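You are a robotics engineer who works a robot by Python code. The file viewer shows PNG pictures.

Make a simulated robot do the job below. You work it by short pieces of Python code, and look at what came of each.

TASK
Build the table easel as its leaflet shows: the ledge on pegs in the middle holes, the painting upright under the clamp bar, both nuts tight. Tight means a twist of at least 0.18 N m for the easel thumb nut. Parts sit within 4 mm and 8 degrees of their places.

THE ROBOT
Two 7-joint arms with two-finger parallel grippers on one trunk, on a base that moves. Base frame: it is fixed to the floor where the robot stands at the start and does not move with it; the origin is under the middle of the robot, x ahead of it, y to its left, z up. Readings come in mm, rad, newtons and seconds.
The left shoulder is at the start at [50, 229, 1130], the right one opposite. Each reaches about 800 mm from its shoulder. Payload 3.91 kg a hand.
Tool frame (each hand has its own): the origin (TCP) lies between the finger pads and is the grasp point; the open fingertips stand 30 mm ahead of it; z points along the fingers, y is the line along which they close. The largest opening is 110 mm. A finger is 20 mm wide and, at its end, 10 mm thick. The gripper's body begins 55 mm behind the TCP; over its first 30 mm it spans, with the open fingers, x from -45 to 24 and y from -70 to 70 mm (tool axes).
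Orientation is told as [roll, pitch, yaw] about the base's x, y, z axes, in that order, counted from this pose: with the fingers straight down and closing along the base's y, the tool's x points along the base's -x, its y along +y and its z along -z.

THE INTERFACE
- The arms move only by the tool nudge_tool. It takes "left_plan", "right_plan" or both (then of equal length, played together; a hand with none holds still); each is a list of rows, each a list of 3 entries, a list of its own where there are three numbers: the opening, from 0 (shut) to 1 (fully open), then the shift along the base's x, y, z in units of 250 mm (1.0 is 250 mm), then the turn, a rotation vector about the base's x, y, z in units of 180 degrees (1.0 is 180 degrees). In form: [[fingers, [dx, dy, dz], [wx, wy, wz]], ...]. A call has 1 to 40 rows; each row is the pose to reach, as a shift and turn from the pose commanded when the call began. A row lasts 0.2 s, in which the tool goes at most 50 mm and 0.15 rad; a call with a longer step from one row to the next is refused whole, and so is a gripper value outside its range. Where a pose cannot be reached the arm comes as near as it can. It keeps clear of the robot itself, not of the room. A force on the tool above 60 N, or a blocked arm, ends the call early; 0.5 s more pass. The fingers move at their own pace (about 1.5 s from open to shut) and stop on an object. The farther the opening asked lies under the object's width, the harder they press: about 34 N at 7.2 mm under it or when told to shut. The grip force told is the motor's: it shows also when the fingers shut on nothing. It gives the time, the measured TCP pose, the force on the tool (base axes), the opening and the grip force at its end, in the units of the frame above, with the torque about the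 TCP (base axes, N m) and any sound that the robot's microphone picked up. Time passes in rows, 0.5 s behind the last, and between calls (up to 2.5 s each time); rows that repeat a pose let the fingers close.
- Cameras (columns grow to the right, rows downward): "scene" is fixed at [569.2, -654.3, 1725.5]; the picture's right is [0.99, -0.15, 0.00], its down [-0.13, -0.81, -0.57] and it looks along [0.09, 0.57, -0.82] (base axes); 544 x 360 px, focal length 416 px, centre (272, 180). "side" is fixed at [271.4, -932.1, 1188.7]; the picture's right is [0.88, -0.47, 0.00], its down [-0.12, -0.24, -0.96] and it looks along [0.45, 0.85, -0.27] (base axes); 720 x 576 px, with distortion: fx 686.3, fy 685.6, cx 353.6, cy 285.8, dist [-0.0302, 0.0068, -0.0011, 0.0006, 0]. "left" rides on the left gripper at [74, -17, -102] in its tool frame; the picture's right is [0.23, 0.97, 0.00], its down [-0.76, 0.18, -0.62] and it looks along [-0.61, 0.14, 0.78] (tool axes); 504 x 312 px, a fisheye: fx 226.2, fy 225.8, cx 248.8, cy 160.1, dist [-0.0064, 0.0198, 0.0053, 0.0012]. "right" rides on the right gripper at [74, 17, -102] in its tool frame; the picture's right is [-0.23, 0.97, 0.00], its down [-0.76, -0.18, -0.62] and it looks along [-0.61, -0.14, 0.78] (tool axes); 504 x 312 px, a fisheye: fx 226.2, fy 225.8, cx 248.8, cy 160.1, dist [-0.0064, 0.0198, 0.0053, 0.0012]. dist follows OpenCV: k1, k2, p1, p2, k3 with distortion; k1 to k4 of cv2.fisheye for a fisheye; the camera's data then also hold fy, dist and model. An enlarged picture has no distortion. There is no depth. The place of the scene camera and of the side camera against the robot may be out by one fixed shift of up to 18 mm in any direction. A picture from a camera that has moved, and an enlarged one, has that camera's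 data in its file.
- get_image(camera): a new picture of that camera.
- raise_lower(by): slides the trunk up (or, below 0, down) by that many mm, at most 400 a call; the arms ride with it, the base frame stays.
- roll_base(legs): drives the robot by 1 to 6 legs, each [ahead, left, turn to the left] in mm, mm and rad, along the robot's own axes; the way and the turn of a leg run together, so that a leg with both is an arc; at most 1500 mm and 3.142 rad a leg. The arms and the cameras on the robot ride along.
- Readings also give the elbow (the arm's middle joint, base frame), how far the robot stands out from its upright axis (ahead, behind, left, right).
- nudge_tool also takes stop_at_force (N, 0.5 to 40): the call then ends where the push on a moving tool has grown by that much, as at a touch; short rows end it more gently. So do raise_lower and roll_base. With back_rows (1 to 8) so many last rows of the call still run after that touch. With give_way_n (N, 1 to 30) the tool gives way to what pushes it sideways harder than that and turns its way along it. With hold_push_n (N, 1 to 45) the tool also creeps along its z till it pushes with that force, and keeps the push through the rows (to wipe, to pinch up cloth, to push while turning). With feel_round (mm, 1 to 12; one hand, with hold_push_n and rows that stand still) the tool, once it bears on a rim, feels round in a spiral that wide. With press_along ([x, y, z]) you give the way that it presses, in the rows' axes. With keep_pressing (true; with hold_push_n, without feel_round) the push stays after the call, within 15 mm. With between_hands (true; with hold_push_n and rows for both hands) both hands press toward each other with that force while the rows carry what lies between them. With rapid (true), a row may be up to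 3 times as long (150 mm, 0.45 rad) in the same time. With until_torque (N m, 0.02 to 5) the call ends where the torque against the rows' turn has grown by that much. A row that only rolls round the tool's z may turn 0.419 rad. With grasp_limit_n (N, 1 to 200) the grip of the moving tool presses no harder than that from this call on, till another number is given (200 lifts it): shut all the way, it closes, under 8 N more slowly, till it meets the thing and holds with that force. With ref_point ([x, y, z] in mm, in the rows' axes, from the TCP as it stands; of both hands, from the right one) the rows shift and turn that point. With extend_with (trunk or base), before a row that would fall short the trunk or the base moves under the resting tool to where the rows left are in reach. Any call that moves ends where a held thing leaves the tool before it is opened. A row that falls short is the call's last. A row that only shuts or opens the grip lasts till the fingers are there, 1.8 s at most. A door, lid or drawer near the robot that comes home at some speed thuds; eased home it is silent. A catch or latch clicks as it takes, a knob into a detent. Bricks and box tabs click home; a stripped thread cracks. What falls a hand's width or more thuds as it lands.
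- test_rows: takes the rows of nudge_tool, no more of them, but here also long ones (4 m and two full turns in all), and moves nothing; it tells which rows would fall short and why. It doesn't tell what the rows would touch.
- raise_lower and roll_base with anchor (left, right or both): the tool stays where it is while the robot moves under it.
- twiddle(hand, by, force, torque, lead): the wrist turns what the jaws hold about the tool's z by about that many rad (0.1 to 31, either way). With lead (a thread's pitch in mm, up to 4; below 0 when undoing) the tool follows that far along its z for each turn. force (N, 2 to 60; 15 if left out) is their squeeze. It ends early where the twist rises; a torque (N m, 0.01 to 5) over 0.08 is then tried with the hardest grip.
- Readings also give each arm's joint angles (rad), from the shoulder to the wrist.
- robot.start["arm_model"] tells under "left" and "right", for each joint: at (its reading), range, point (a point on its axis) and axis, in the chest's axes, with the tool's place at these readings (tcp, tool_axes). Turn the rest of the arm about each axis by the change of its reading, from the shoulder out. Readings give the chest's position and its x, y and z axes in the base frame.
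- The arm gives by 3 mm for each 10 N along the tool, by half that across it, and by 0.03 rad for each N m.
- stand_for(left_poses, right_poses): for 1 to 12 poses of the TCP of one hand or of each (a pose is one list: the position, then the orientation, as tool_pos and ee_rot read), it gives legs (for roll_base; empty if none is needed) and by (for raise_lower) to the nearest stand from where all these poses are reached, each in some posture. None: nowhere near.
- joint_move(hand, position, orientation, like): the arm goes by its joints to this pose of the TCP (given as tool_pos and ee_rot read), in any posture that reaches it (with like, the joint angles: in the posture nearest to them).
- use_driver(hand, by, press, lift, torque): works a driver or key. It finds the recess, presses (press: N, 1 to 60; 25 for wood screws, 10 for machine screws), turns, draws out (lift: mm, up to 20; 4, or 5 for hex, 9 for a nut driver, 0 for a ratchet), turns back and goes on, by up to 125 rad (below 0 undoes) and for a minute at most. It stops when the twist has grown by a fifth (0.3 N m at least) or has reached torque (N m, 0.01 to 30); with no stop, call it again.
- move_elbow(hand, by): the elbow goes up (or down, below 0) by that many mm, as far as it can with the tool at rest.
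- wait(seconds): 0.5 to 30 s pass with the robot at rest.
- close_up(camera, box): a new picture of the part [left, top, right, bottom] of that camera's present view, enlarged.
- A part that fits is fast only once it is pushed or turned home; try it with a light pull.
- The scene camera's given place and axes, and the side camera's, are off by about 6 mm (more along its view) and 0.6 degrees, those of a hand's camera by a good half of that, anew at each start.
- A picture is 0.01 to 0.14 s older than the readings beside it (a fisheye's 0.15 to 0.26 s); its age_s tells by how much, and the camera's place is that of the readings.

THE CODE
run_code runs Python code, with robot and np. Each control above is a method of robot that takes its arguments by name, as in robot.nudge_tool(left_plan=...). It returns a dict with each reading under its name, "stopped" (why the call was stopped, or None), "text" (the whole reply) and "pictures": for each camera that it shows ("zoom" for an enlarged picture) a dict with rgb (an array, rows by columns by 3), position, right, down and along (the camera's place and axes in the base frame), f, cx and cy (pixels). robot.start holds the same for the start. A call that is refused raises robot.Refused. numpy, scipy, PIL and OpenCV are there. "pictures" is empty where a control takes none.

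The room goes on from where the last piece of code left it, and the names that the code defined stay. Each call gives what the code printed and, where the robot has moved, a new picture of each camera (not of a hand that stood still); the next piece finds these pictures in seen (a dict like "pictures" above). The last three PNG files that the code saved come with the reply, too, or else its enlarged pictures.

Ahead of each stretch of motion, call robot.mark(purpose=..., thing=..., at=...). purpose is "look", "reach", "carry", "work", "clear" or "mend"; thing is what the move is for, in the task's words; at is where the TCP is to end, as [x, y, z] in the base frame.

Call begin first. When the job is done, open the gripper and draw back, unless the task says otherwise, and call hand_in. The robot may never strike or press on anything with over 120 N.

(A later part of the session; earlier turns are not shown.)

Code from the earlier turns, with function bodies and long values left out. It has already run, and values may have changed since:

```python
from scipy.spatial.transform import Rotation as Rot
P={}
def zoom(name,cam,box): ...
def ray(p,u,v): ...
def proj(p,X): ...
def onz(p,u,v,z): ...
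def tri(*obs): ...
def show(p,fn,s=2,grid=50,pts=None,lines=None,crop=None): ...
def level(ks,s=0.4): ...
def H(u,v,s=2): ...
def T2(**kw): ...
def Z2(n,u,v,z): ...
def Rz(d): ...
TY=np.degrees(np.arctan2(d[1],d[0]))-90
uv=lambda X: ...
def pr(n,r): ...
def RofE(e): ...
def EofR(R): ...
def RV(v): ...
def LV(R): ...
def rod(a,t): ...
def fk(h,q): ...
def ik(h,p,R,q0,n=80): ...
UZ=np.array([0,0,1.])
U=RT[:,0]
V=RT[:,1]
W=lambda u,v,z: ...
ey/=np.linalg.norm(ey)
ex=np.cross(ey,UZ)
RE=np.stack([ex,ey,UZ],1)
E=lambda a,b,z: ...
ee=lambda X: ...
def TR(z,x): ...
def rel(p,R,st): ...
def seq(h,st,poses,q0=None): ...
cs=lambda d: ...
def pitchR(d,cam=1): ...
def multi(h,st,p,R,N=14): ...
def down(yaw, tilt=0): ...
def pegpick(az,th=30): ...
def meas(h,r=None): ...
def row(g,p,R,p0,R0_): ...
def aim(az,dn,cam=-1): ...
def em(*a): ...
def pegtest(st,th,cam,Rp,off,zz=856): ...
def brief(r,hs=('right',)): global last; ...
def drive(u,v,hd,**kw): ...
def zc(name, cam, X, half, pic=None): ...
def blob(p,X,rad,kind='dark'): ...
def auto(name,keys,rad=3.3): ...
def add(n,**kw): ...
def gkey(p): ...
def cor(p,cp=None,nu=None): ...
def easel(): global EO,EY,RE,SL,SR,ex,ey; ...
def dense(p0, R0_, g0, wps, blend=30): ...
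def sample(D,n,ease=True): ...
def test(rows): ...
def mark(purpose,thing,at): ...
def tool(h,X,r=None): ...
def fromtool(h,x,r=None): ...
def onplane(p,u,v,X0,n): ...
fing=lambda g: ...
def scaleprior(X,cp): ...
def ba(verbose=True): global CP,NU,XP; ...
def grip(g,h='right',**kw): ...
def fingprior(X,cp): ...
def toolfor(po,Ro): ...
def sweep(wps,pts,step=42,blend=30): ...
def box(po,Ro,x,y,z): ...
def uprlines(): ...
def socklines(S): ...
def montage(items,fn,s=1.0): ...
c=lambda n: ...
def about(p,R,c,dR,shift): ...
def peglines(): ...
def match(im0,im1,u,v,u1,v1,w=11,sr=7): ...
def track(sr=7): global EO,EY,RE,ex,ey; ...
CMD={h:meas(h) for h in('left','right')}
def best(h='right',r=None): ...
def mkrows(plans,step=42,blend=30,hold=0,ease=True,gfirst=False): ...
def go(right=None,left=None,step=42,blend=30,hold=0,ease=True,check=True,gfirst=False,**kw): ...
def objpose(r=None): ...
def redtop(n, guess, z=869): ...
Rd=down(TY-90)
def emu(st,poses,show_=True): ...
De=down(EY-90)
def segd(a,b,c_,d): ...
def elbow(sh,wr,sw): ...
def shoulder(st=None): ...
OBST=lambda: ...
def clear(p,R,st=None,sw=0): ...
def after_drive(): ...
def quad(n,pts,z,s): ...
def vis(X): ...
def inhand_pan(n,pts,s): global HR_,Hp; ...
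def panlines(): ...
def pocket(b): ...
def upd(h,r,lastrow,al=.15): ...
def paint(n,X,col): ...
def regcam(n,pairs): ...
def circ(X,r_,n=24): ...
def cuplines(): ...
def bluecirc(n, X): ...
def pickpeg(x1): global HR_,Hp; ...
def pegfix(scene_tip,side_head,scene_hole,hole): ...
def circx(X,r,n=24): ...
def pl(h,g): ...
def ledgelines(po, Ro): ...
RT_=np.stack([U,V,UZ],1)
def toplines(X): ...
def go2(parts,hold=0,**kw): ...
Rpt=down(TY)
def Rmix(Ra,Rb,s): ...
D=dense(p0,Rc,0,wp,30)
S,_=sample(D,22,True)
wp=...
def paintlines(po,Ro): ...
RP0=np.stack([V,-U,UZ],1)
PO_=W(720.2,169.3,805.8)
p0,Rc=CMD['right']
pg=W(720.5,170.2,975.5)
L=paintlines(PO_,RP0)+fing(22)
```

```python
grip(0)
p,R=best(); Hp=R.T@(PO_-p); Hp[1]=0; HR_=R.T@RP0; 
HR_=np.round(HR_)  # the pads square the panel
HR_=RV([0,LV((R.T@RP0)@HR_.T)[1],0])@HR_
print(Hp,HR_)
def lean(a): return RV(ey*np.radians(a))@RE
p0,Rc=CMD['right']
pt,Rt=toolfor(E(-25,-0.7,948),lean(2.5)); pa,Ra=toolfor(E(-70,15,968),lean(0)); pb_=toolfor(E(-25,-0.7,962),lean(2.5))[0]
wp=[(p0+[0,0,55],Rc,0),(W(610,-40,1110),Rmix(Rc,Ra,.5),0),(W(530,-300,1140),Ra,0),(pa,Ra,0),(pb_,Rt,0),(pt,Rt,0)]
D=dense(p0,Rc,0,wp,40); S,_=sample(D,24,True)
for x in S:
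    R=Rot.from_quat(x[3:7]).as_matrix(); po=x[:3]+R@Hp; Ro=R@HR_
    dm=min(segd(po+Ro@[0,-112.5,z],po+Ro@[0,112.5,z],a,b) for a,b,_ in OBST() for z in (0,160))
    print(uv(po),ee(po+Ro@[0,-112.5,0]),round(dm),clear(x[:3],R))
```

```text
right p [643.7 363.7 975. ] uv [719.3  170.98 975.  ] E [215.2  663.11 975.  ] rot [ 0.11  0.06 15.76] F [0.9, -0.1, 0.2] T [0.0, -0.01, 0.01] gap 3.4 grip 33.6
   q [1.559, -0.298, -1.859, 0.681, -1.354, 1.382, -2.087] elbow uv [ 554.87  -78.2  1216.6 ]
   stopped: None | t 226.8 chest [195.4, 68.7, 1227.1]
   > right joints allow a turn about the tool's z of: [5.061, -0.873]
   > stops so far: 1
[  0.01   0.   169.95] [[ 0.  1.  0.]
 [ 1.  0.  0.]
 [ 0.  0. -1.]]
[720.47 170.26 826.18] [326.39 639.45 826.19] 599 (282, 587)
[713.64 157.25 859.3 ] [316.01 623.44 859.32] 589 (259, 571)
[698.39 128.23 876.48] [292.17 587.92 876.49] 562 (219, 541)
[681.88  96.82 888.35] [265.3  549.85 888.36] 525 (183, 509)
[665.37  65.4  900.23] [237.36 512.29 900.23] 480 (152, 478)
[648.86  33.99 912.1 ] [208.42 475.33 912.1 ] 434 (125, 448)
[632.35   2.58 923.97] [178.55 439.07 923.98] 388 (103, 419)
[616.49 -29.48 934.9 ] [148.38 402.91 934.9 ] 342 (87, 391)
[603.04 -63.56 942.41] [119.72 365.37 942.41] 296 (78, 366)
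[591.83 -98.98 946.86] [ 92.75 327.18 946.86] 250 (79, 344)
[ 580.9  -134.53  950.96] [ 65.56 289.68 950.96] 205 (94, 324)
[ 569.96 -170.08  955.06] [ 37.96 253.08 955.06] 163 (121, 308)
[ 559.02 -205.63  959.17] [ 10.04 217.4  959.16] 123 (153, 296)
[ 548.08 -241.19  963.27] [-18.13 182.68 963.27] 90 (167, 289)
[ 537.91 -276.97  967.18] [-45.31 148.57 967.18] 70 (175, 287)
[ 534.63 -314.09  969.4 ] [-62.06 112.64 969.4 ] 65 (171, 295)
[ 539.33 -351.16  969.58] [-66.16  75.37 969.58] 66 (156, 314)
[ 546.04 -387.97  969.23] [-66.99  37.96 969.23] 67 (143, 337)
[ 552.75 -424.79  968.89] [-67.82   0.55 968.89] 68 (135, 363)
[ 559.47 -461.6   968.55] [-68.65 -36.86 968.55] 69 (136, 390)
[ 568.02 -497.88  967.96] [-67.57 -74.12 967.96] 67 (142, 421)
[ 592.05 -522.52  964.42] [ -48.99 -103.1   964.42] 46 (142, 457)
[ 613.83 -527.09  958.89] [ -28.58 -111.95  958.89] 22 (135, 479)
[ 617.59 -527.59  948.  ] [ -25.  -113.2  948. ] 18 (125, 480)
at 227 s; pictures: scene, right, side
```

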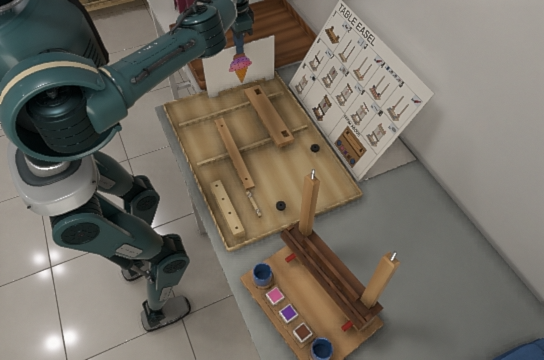

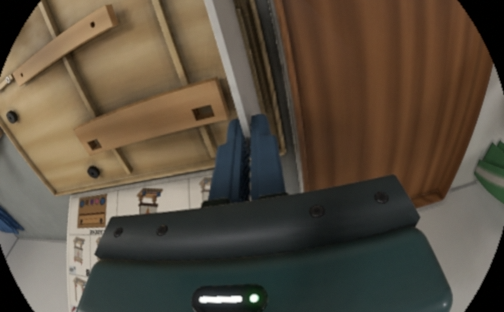

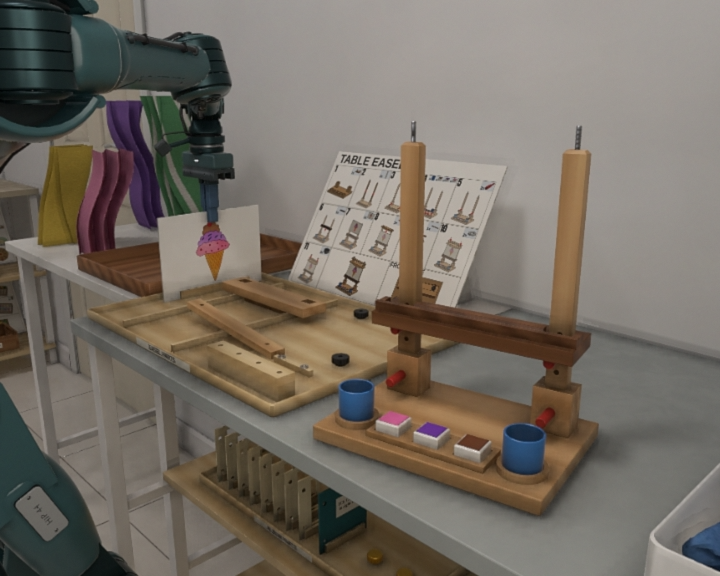

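```python
mark('carry','painting',toolfor(E(-26,0,933),lean(6))[0])
r=go2([([(p0+[0,0,24],Rc,0)],12,1,False),(wp[:5],42,40,True),([(pt,Rt,0)],7,1,False)],hold=2)
po,Ro=objpose(); print(ee(po))
zc('sR','side',po-ey*108,30); zc('sL','side',po+ey*108,30); zc('cR','scene',po-ey*108,40); zc('cL','scene',po+ey*108,45); zc('sT','side',po-ey*100+[0,0,160],40)
LG=E(-0.5,0.3,916.6)
def stoplines(po,Ro): return box(po,Ro,(-28.6,-14.4),(113.8,121.8),(16,26))+box(po,Ro,(-28.6,-14.4),(-121.8,-113.8),(16,26))
L=paintlines(po,Ro)+stoplines(LG,RE)
montage([(P['sL'],dict(lines=L)),(P['sR'],dict(lines=L))],'a.png',1.0)
montage([(P['cL'],dict(lines=L)),(P['cR'],dict(lines=L))],'b.png',1.3)
show(c('sT'),'c.png',1,lines=L)
```

```text
29 rows
right p [ 745.3 -332.  1118.1] uv [ 624.03 -525.62 1118.1 ] E [ -18.29   -0.06 1118.1 ] rot [ -2.69   0.06 -62.68] F [0.1, 0.7, -1.5] T [0.0, -0.02, 0.02] gap 3.4 grip 33.3
   q [2.066, 1.515, -1.85, 1.468, -1.573, 1.834, -1.73] elbow uv [ 339.84 -515.01 1243.8 ]
   stopped: None | t 232.7 chest [194.3, 68.9, 1230.8]
   > right joints allow a turn about the tool's z of: [4.712, -1.222]
   > stops so far: 1
   meas-cmd (E axes) [-0.83  0.7   0.32] [ 0.05  0.19 -0.34]
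[-26.39   0.19 948.34]
at 233 s; pictures: scene, right, side, a.png, b.png, c.png
```

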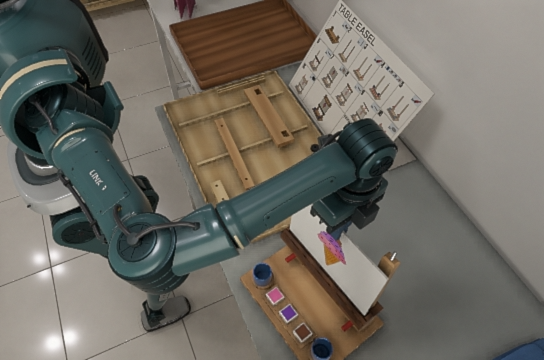

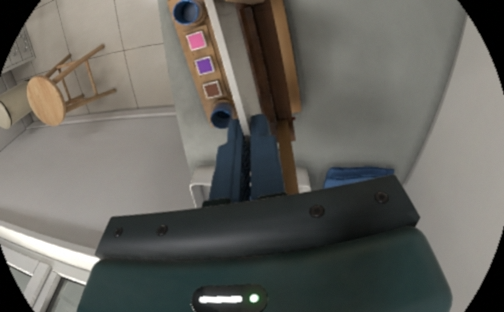

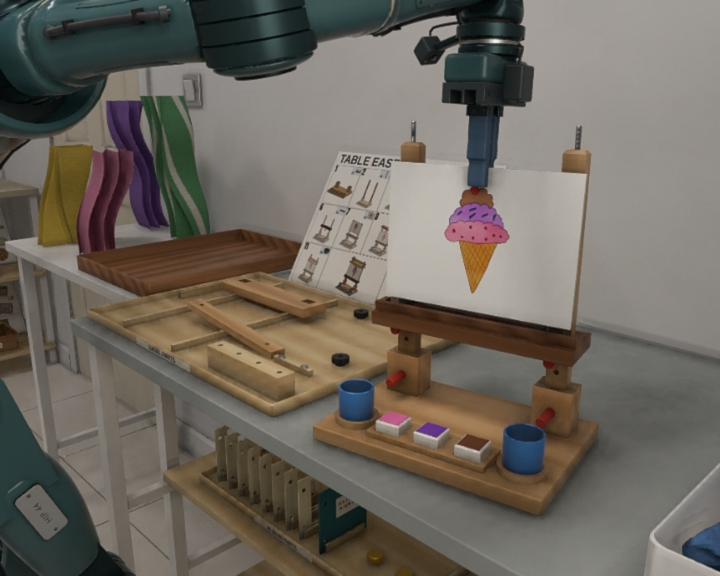

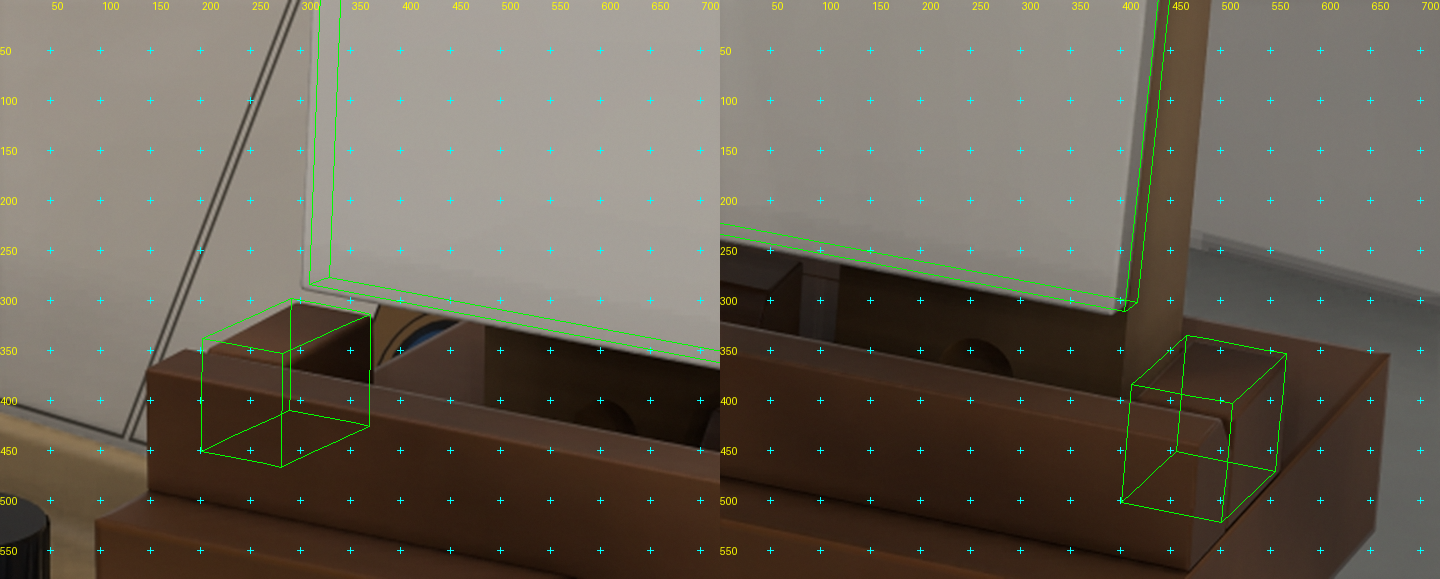

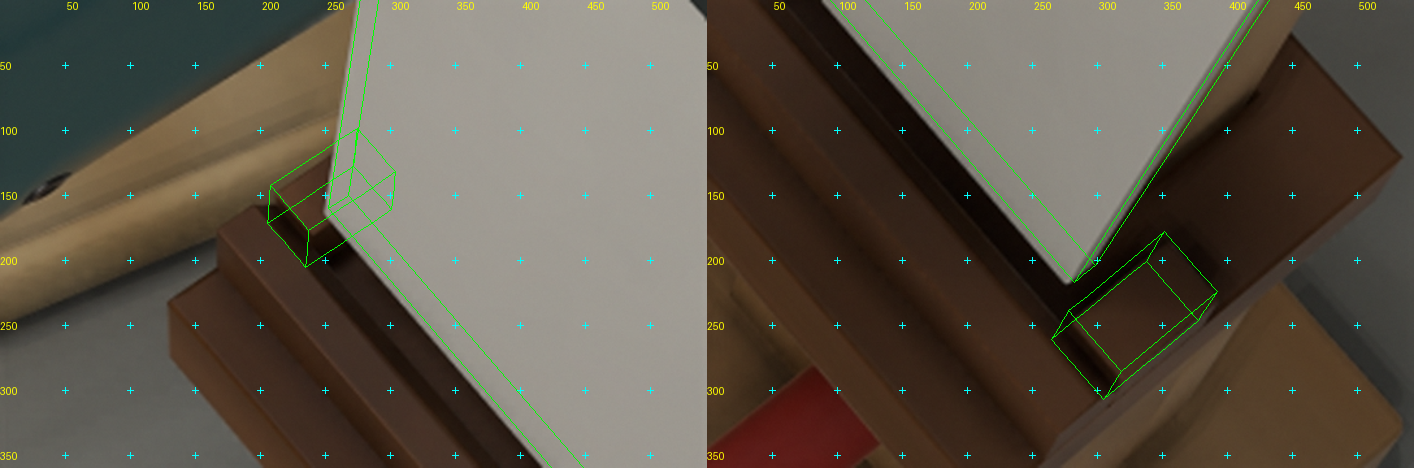

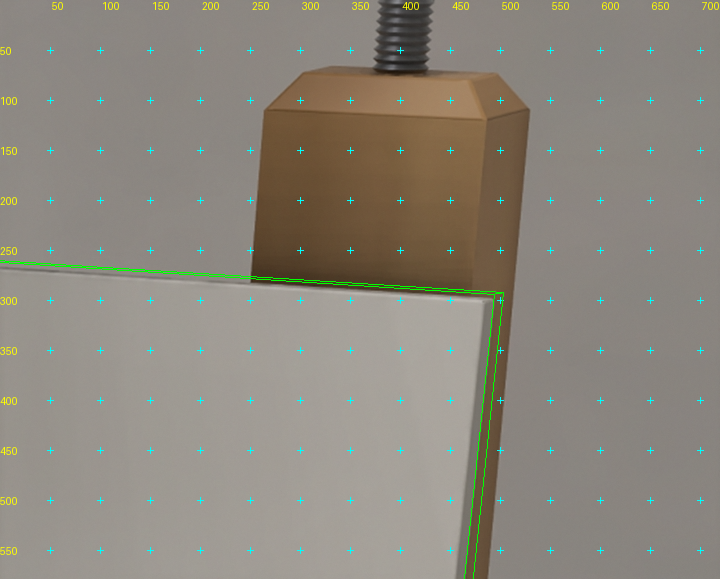

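```python
a,e=tri((c('sL'),302,288),(c('cL'),*H(324.5,213,1.3))); print('paint L front',ee(a),e)
b_,e=tri((c('sR'),392,314),(c('cR'),*H(359,285,1.3))); print('paint R front',ee(b_),e)
x,e=tri((c('sR'),670,354),(c('cR'),*H(695,157,1.3))); print('ledge BR top',ee(x),e)
x,e=tri((c('sL'),95,520),(c('cL'),*H(167,303,1.3))); print('ledge FL top',ee(x),e)
x,e=tri((c('sL'),146,368),(c('cL'),*H(217,232,1.3))); print('lip FL top',ee(x),e)
x,e=tri((c('sL'),187,349),(c('cL'),*H(252,206,1.3))); print('lip BL top',ee(x),e)
print(ee(onz(c('sL'),374,316,942.5)),ee(onplane(c('sL'),374,316,E(-14.7,0,0),ex)))
```

```text
paint L front [-28.15 112.73 948.3 ] [0.1, 0.1]
paint R front [ -29.56 -111.75  948.25] [0.2, 0.2]
ledge BR top [  15.15 -122.04  933.83] [0.1, 0.1]
ledge FL top [-46.23 121.55 931.03] [0.2, 0.2]
lip FL top [-38.8  121.26 942.45] [0.3, 0.3]
lip BL top [-32.87 121.25 942.7 ] [0.0, 0.0]
[-15.07 113.7  942.5 ] [-14.7  113.93 942.37]
at 233 s; pictures: none, as the robot has not moved
```

```python
p0,Rc=CMD['right']; pc_=p0+Rc@Hp; Roc=Rc@HR_; print(ee(pc_))
def wpP(dx,dy,dz,dl): 
    Ro=RV(ey*np.radians(dl))@Rz(0.25)@Roc; p,R=toolfor(pc_+ex*dx+ey*dy+[0,0,dz],Ro); return (p,R,0)
r=go2([([wpP(.6,-.25,-3,0.2),wpP(.6,-.25,-13,2.4)],4,1,False),([wpP(.6,-.25,-18,2.6)],1.2,1,False)],stop_at_force=3.5)
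po,Ro=objpose(); print(ee(po),np.degrees(RE.T@LV(Ro@RE.T)))
zc('sR','side',po-ey*108+[0,0,8],30); zc('sL','side',po+ey*108+[0,0,8],30); zc('cR','scene',po-ey*108,40); zc('cT','scene',po-ey*100+[0,0,160]+ex*16,40); zc('sT','side',po-ey*100+[0,0,160]+ex*16,30)
L=paintlines(po,Ro)
montage([(P['sL'],dict(lines=L)),(P['sR'],dict(lines=L))],'a.png',1.0)
montage([(P['cT'],dict(lines=L)),(P['cR'],dict(lines=L))],'b.png',1.3)
show(c('sT'),'c.png',1,lines=L)
```

```text
[-25.21  -0.57 948.05]
9 rows
right p [ 753.2 -328.6 1101.5] uv [ 632.57 -524.54 1101.5 ] E [  -9.71   -0.73 1101.5 ] rot [ -5.16  -0.06 -62.11] F [-0.2, -1.5, 2.3] T [0.0, 0.11, 0.0] gap 3.4 grip 33.7
   q [2.016, 1.468, -1.876, 1.422, -1.564, 1.805, -1.742] elbow uv [ 352.43 -511.77 1247.5 ]
   stopped: None | t 234.7 chest [194.0, 68.9, 1230.8]
   > right joints allow a turn about the tool's z of: [4.712, -1.222]
   > stops so far: 1
   meas-cmd (E axes) [-0.36  0.12  2.12] [-0.08  0.1   0.03]
[-25.27  -0.93 932.2 ] [-0.07  5.23  0.22]
at 235 s; pictures: scene, right, side, a.png, b.png, c.png
```

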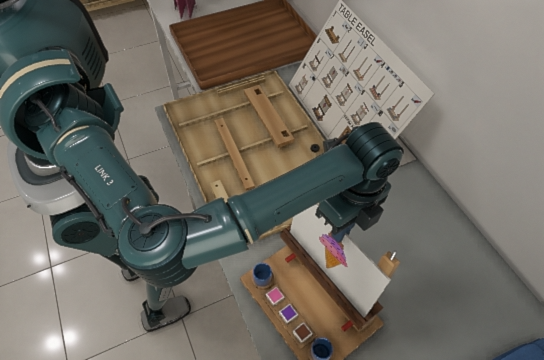

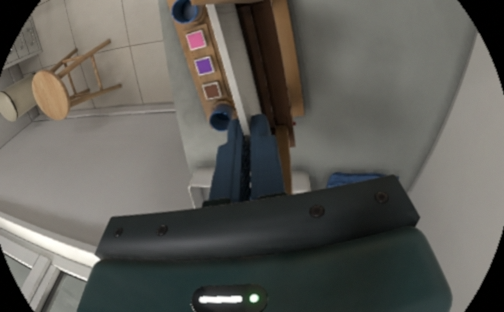

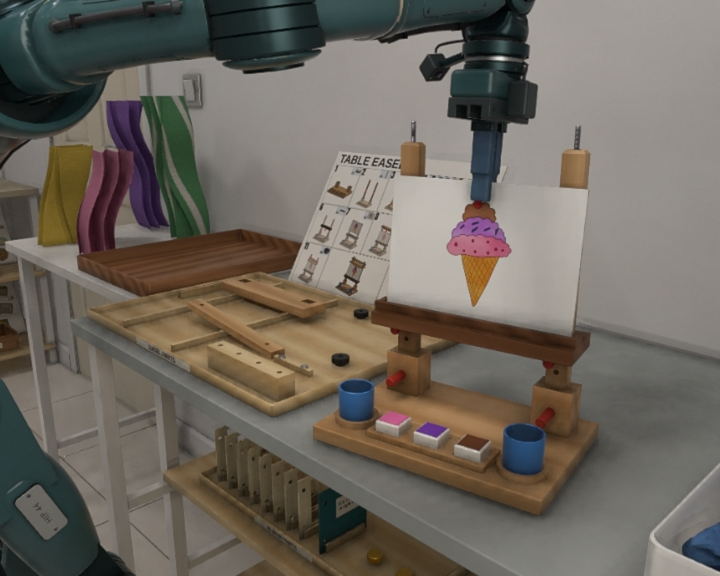

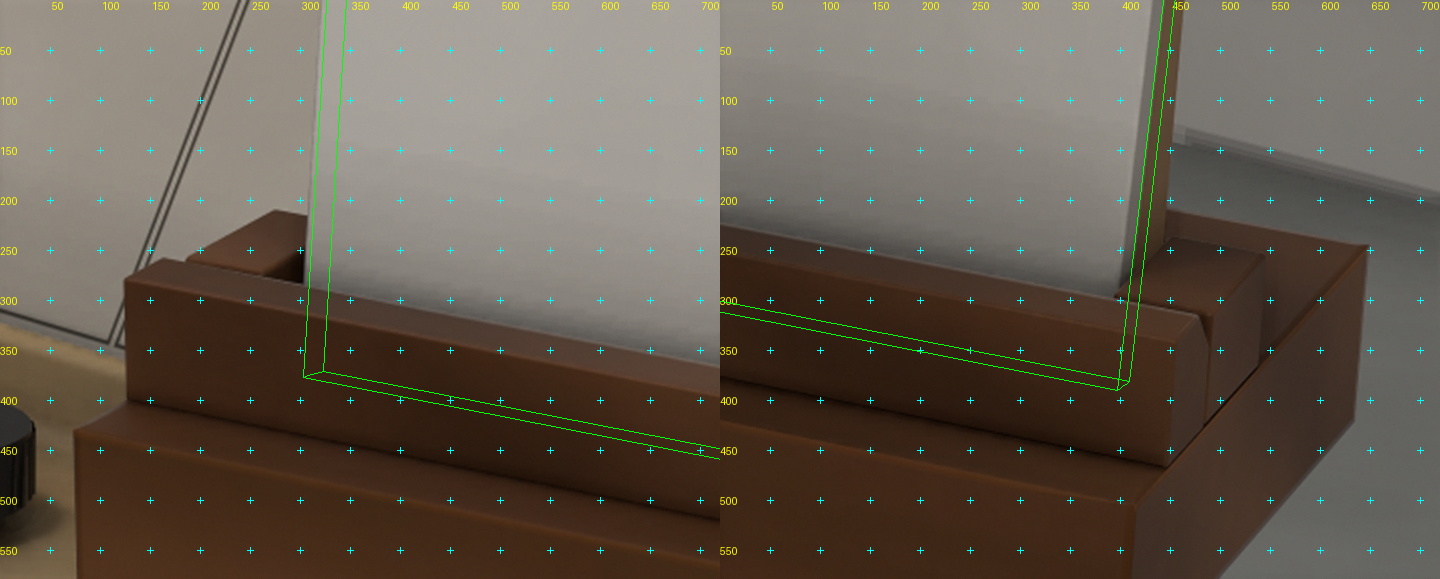

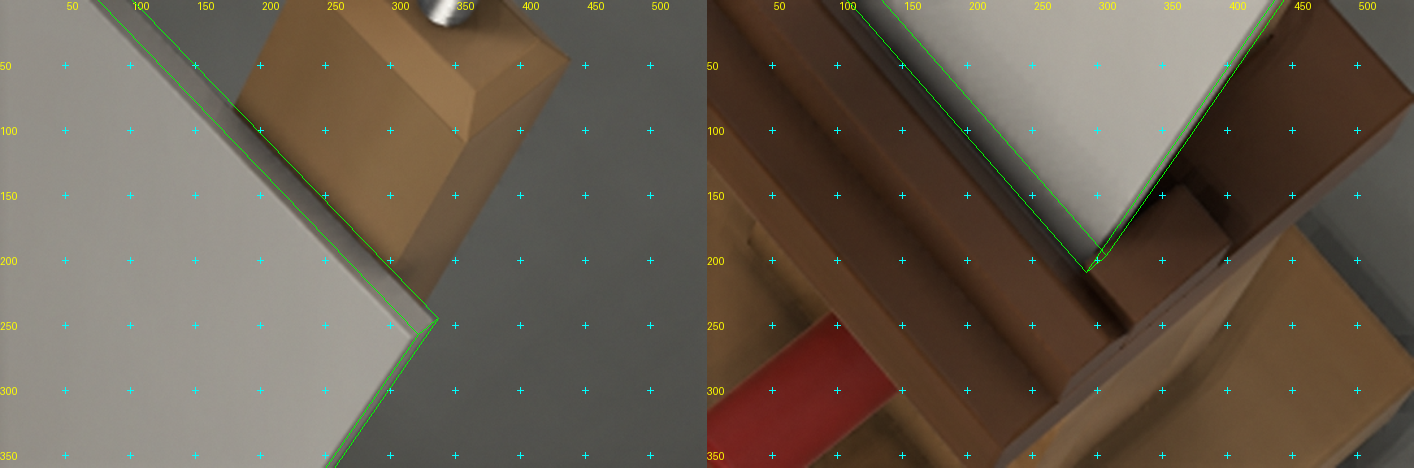

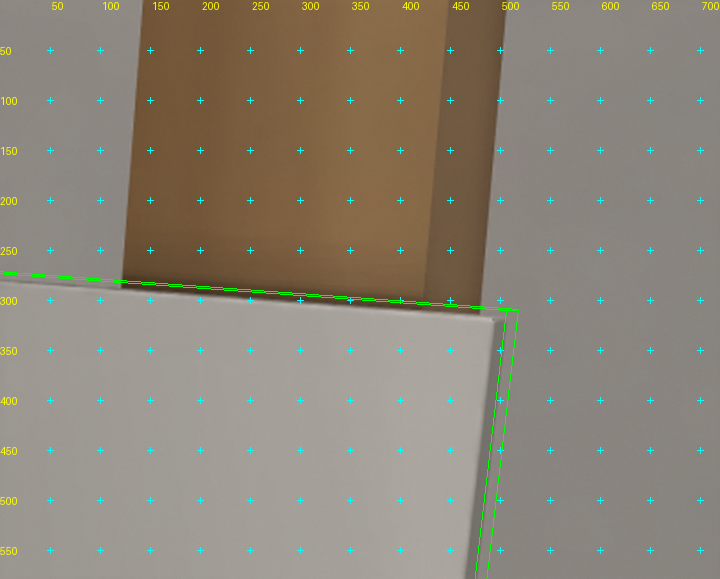

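```python
zc('cA','scene',W(740,-85,830),60); zc('sA','side',W(740,-95,830),50)
zc('cB','scene',W(740,105,830),70); zc('sB','side',W(735,50,825),100)
montage([(P['cA'],dict()),(P['cB'],dict())],'a.png',1.4); show(c('sA'),'b.png',1.5); show(c('sB'),'c.png',1.5)
```

```text
at 235 s; pictures: a.png, b.png, c.png
```

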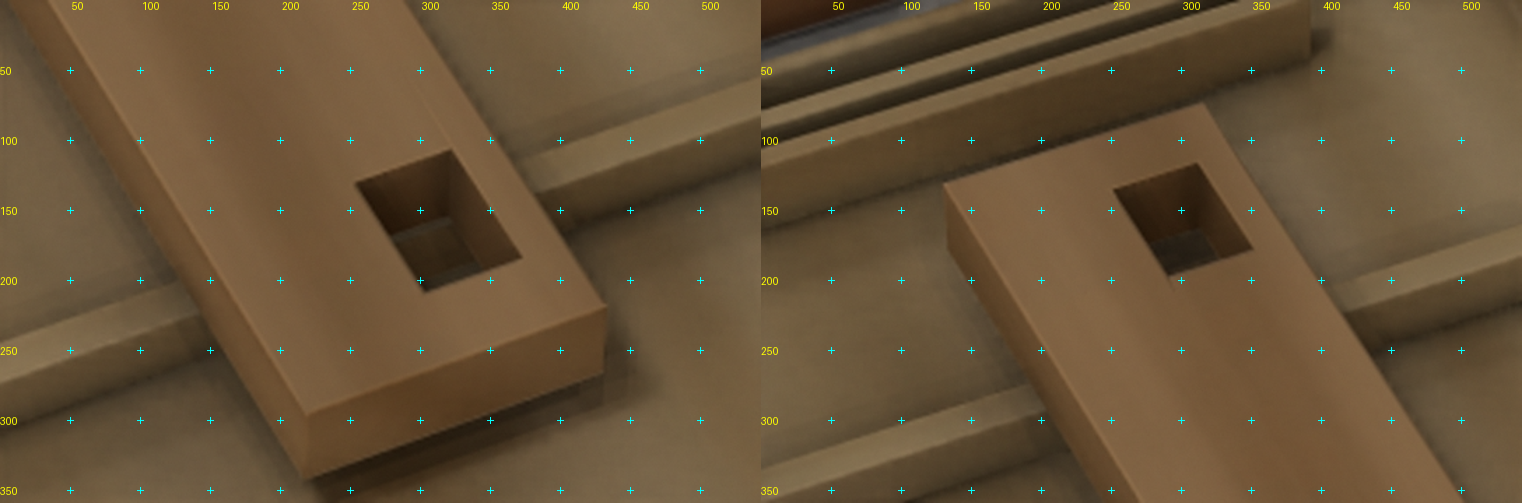

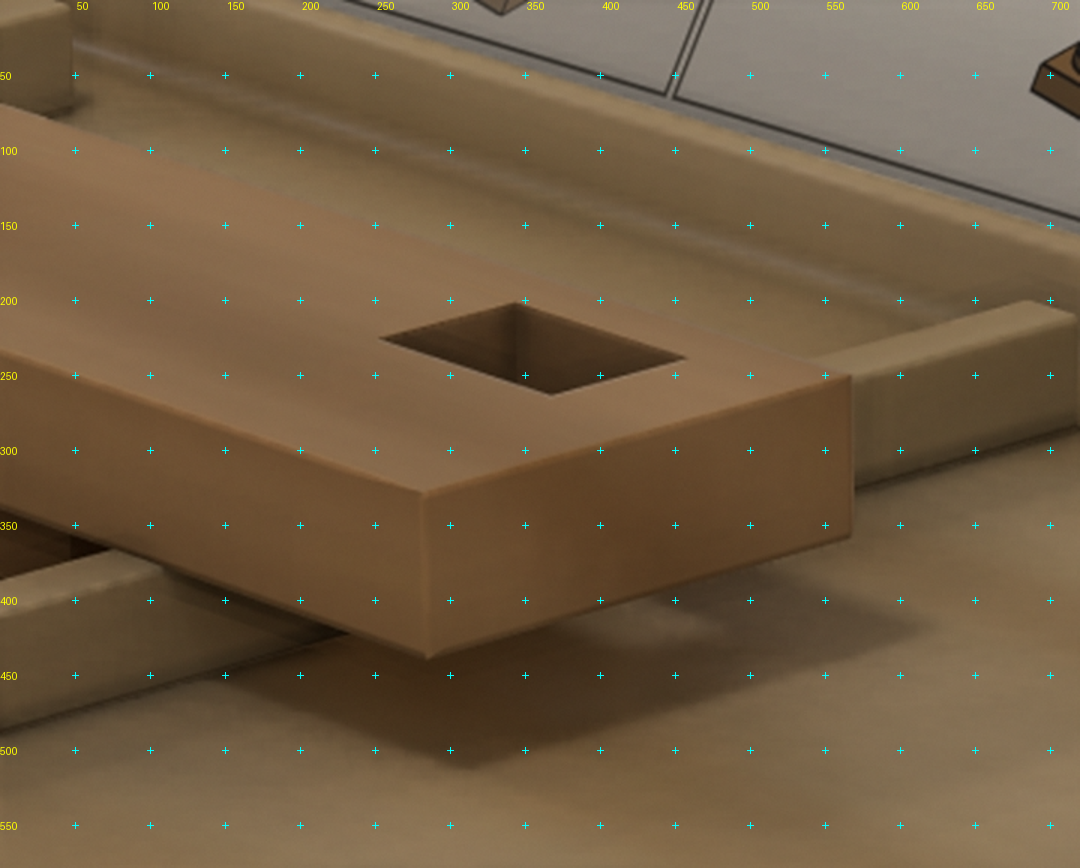

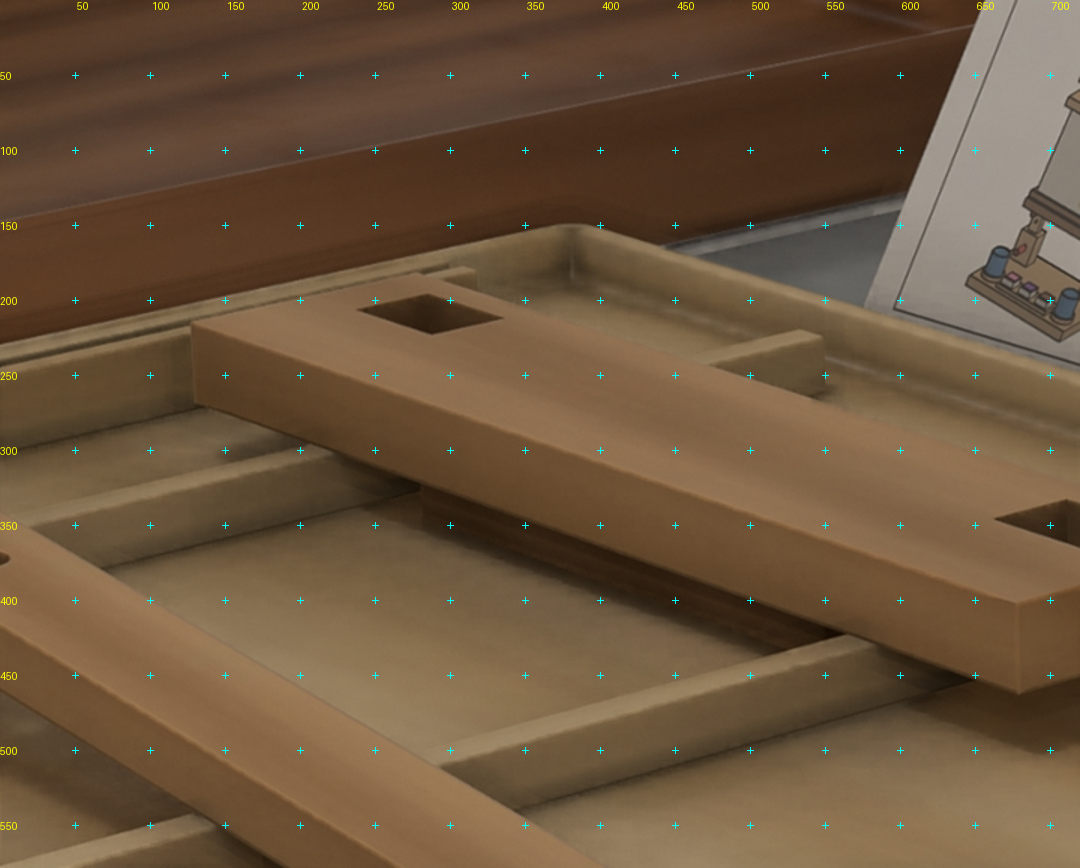

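```python
A_={'FRt':((307,414),(425,492)),'BRt':((606,304),(852,375)),'FRb':((306,479),(429,658)),'hFi':((354,182),(379,338)),'hBi':((452,149),(516,302)),'hBo':((523,257),(688,357)),'hFo':((424,293),(552,395))}
CB={}
for k,(a,b) in A_.items():
    X,e=tri((c('cA'),*H(*a,1.4)),(c('sA'),*H(*b,1.5))); CB[k]=X; print(k,uv(X),e)
B_={'FLt':((943,183),(191,323)),'BLt':((1203,102),(416,273)),'hFoL':((1112,189),(356,310)),'hBoL':((1198,162),(426,294)),'hBiL':((1254,249),(504,318)),'hFiL':((1167,277),(434,335))}
for k,(a,b) in B_.items():
    X,e=tri((c('cB'),*H(a[0]-761,a[1],1.4)),(c('sB'),*H(*b,1.5))); CB[k]=X; print(k,uv(X),e)
for uu in (712.6,716,720): print(uv(onplane(c('sB'),*H(421,518,1.5),W(uu,0,0),U)))
```

```text
FRt [ 712.6  -112.16  833.9 ] [0.1, 0.1]
BRt [ 764.35 -111.77  833.9 ] [0.2, 0.2]
FRb [ 712.86 -111.91  817.99] [0.1, 0.1]
hFi [739.8 -72.7 834.1] [0.1, 0.1]
hBi [756.73 -72.8  834.09] [0.1, 0.1]
hBo [756.77 -97.63 834.09] [0.1, 0.1]
hFo [739.59 -98.   834.17] [0.0, 0.0]
FLt [712.88 132.09 833.64] [0.0, 0.0]
BLt [764.48 131.8  833.94] [0.1, 0.1]
hFoL [740.1  117.28 833.99] [0.1, 0.1]
hBoL [757.09 117.81 833.77] [0.3, 0.3]
hBiL [756.87  92.28 834.07] [0.2, 0.2]
hFiL [739.86  91.72 834.2 ] [0.3, 0.3]
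[712.6   58.57 811.15]
[716.    63.52 809.35]
[720.    69.34 807.23]
at 235 s; pictures: none, as the robot has not moved
```

```python
p0,Rc=CMD['right']
pg=W(738.6,10,851)
mark('clear','painting',p0+[0,0,45])
grip(0.15)
mark('reach','clamp bar',pg)
wp=[(p0-Rc[:,2]*40,Rc,0.15),(E(-60,15,1165),De,0.15),(W(575,-320,1160),Rmix(De,Rd,.4),0.2),(W(690,-60,1020),Rd,0.57),(pg+[0,0,70],Rd,0.57),(pg+[0,0,28],Rd,0.57)]
D=dense(p0,Rc,0,wp,30); S,_=sample(D,18,True)
print([clear(x[:3],Rot.from_quat(x[3:7]).as_matrix())[0] for x in S])
r=go(right=wp,hold=2)
def clamplines(po,Ro):
    L=box(po,Ro,(-35.7,16),(-122,122),(0,16))+box(po,Ro,(-35.7,-25),(-50,50),(-8,0))
    for s_ in (-95,95): L+=[[po+Ro@[x,s_+y,16] for x,y in((-8.5,-12.6),(-8.5,12.6),(8.5,12.6),(8.5,-12.6),(-8.5,-12.6))]]
    return L
CO=W(748.4,9.9,818)
zc('s16','side',pg-[0,0,10],70); zc('r16','right',pg-[0,0,17],70); zc('cP','scene',E(-10,0,1010),190)
L=clamplines(CO,RT_)+fing(62.5)
show(c('s16'),'a.png',1.2,lines=L,grid=0); show(c('r16'),'b.png',1.4,lines=L,grid=0); show(c('cP'),'c.png',1.8,grid=0)
```

```text
right p [ 753.8 -327.9 1098.7] uv [ 633.34 -524.04 1098.7 ] E [  -8.86   -0.39 1098.7 ] rot [ -5.33   0.   -61.99] F [0.1, -0.1, -0.1] T [0.01, -0.01, 0.01] gap 17.1 grip 0.0
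   q [2.012, 1.468, -1.878, 1.424, -1.562, 1.801, -1.74] elbow uv [ 353.5  -514.17 1245.2 ]
   stopped: None | t 235.4 chest [194.3, 68.9, 1230.7]
   > right joints allow a turn about the tool's z of: [4.712, -1.222]
   > stops so far: 1
[126, 158, 160, 151, 153, 161, 158, 142, 124, 103, 72, 53, 52, 64, 84, 113, 127, 131]
22 rows
right p [706.7 213.1 878.4] uv [738.08   8.81 878.4 ] E [200.96 500.49 878.4 ] rot [ -0.11   0.17 -73.85] F [-0.5, 0.6, 0.1] T [0.02, -0.01, 0.03] gap 62.6 grip 0.1
   q [1.445, 0.183, -1.922, 1.127, -1.518, 1.178, -0.525] elbow uv [ 582.37 -224.57 1182.1 ]
   stopped: None | t 239.9 chest [195.6, 67.3, 1227.5]
   > right joints allow a turn about the tool's z of: [3.491, -2.443]
   > stops so far: 1
   meas-cmd (E axes) [ 0.22 -1.95 -0.42] [0.23 0.09 0.  ]
at 240 s; pictures: scene, right, side, a.png, b.png, c.png
```

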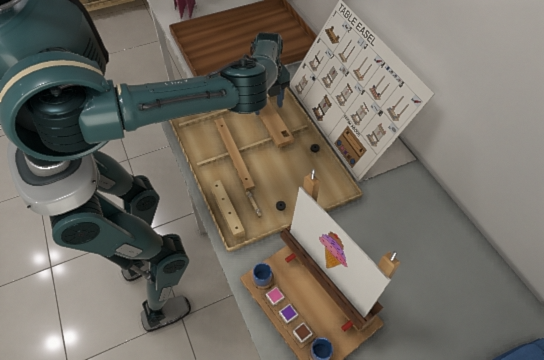

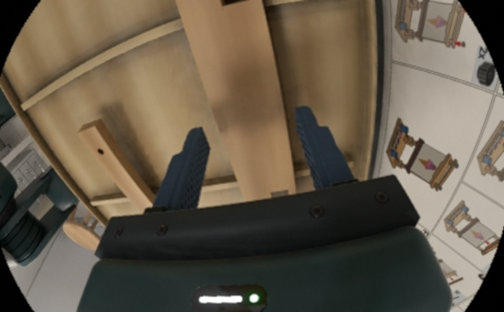

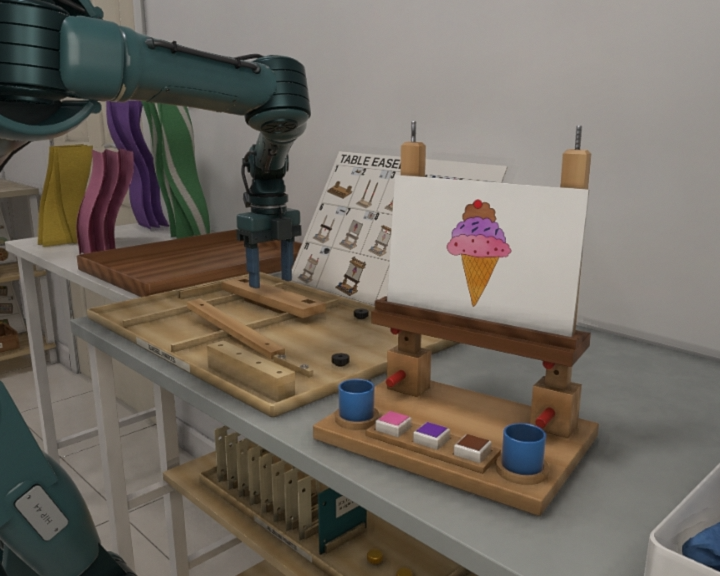

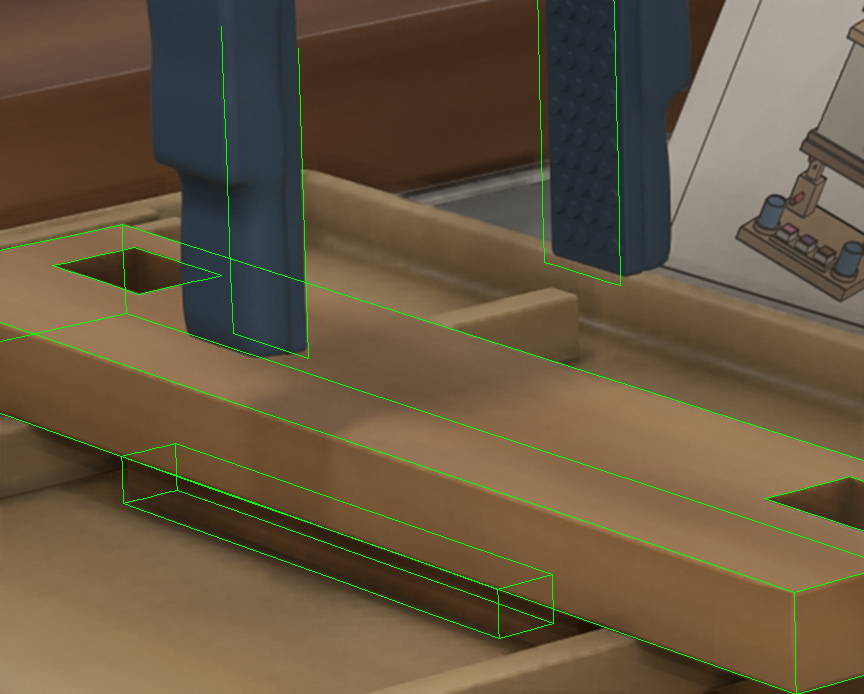

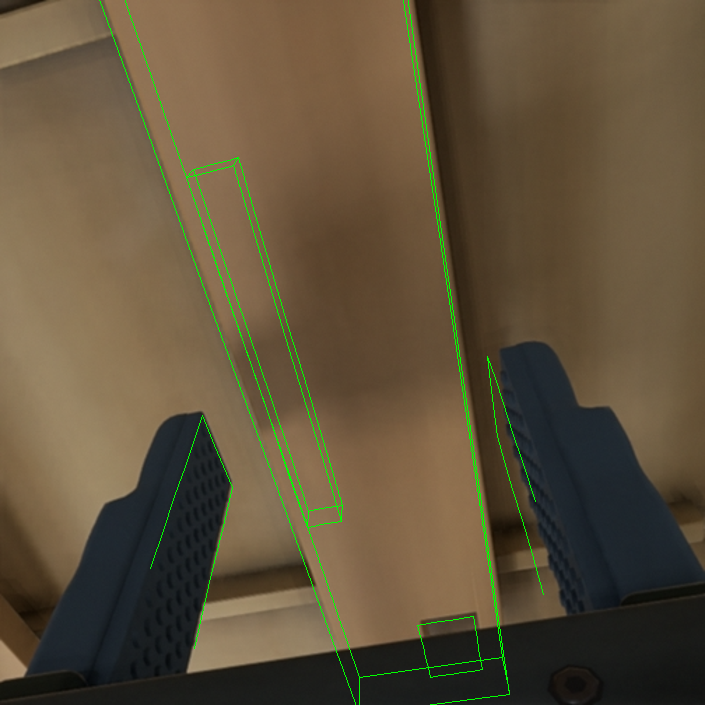

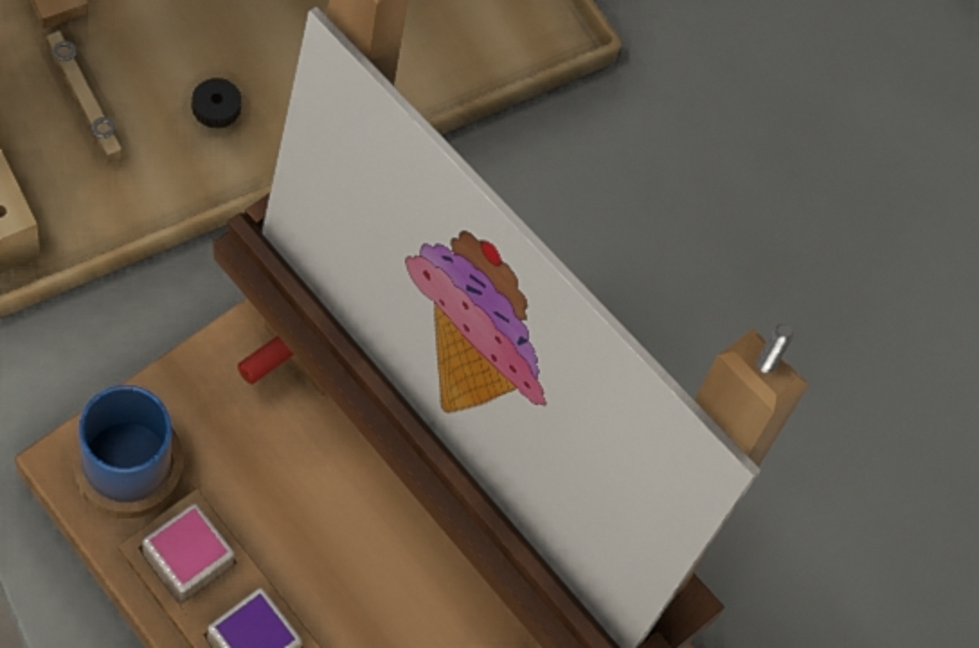

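```python
pg=W(738.7,10,850.5)
r=go(right=[(pg,Rd,0.57)],step=12)
grip(0)
p,R=best(); Hp=R.T@(CO-p); print(Hp); Hp[1]=9.85; HR_=R.T@RT_
for k,s_ in (('L',95),('R',-95)):
    zc('su'+k,'side',E(0,s_,1135),35); zc('cu'+k,'scene',E(0,s_,1135),45)
montage([(P['suL'],dict(lines=toplines(E(0,95,1129)))),(P['suR'],dict(lines=toplines(E(0,-95,1129))))],'a.png',1.0)
montage([(P['cuL'],dict(lines=toplines(E(0,95,1129)))),(P['cuR'],dict(lines=toplines(E(0,-95,1129))))],'b.png',1.3)
```

```text
4 rows
right p [707.2 212.4 850.8] uv [738.36   8.   850.8 ] E [201.08 499.64 850.8 ] rot [ -0.06   0.17 -73.85] F [-0.6, 0.2, -0.4] T [0.02, -0.01, 0.02] gap 62.6 grip 0.1
   q [1.388, 0.159, -1.936, 1.066, -1.538, 1.138, -0.548] elbow uv [ 581.31 -215.62 1166.1 ]
   stopped: None | t 241.0 chest [195.6, 67.3, 1227.5]
   > right joints allow a turn about the tool's z of: [3.491, -2.443]
   > stops so far: 1
   meas-cmd (E axes) [-0.12 -2.72 -0.36] [0.21 0.06 0.02]
right p [707.1 212.5 850.9] uv [738.3    8.12 850.9 ] E [201.04 499.77 850.9 ] rot [ -0.06   0.11 -73.85] F [0.3, -0.1, 0.4] T [0.04, -0.01, 0.01] gap 51.3 grip 34.5
   q [1.388, 0.159, -1.936, 1.066, -1.538, 1.138, -0.548] elbow uv [ 581.31 -215.62 1166.1 ]
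   stopped: None | t 242.1 chest [195.6, 67.3, 1227.5]
   > right joints allow a turn about the tool's z of: [3.491, -2.443]
   > stops so far: 1
[ 2.43  9.36 32.18]
at 242 s; pictures: scene, right, side, a.png, b.png
```

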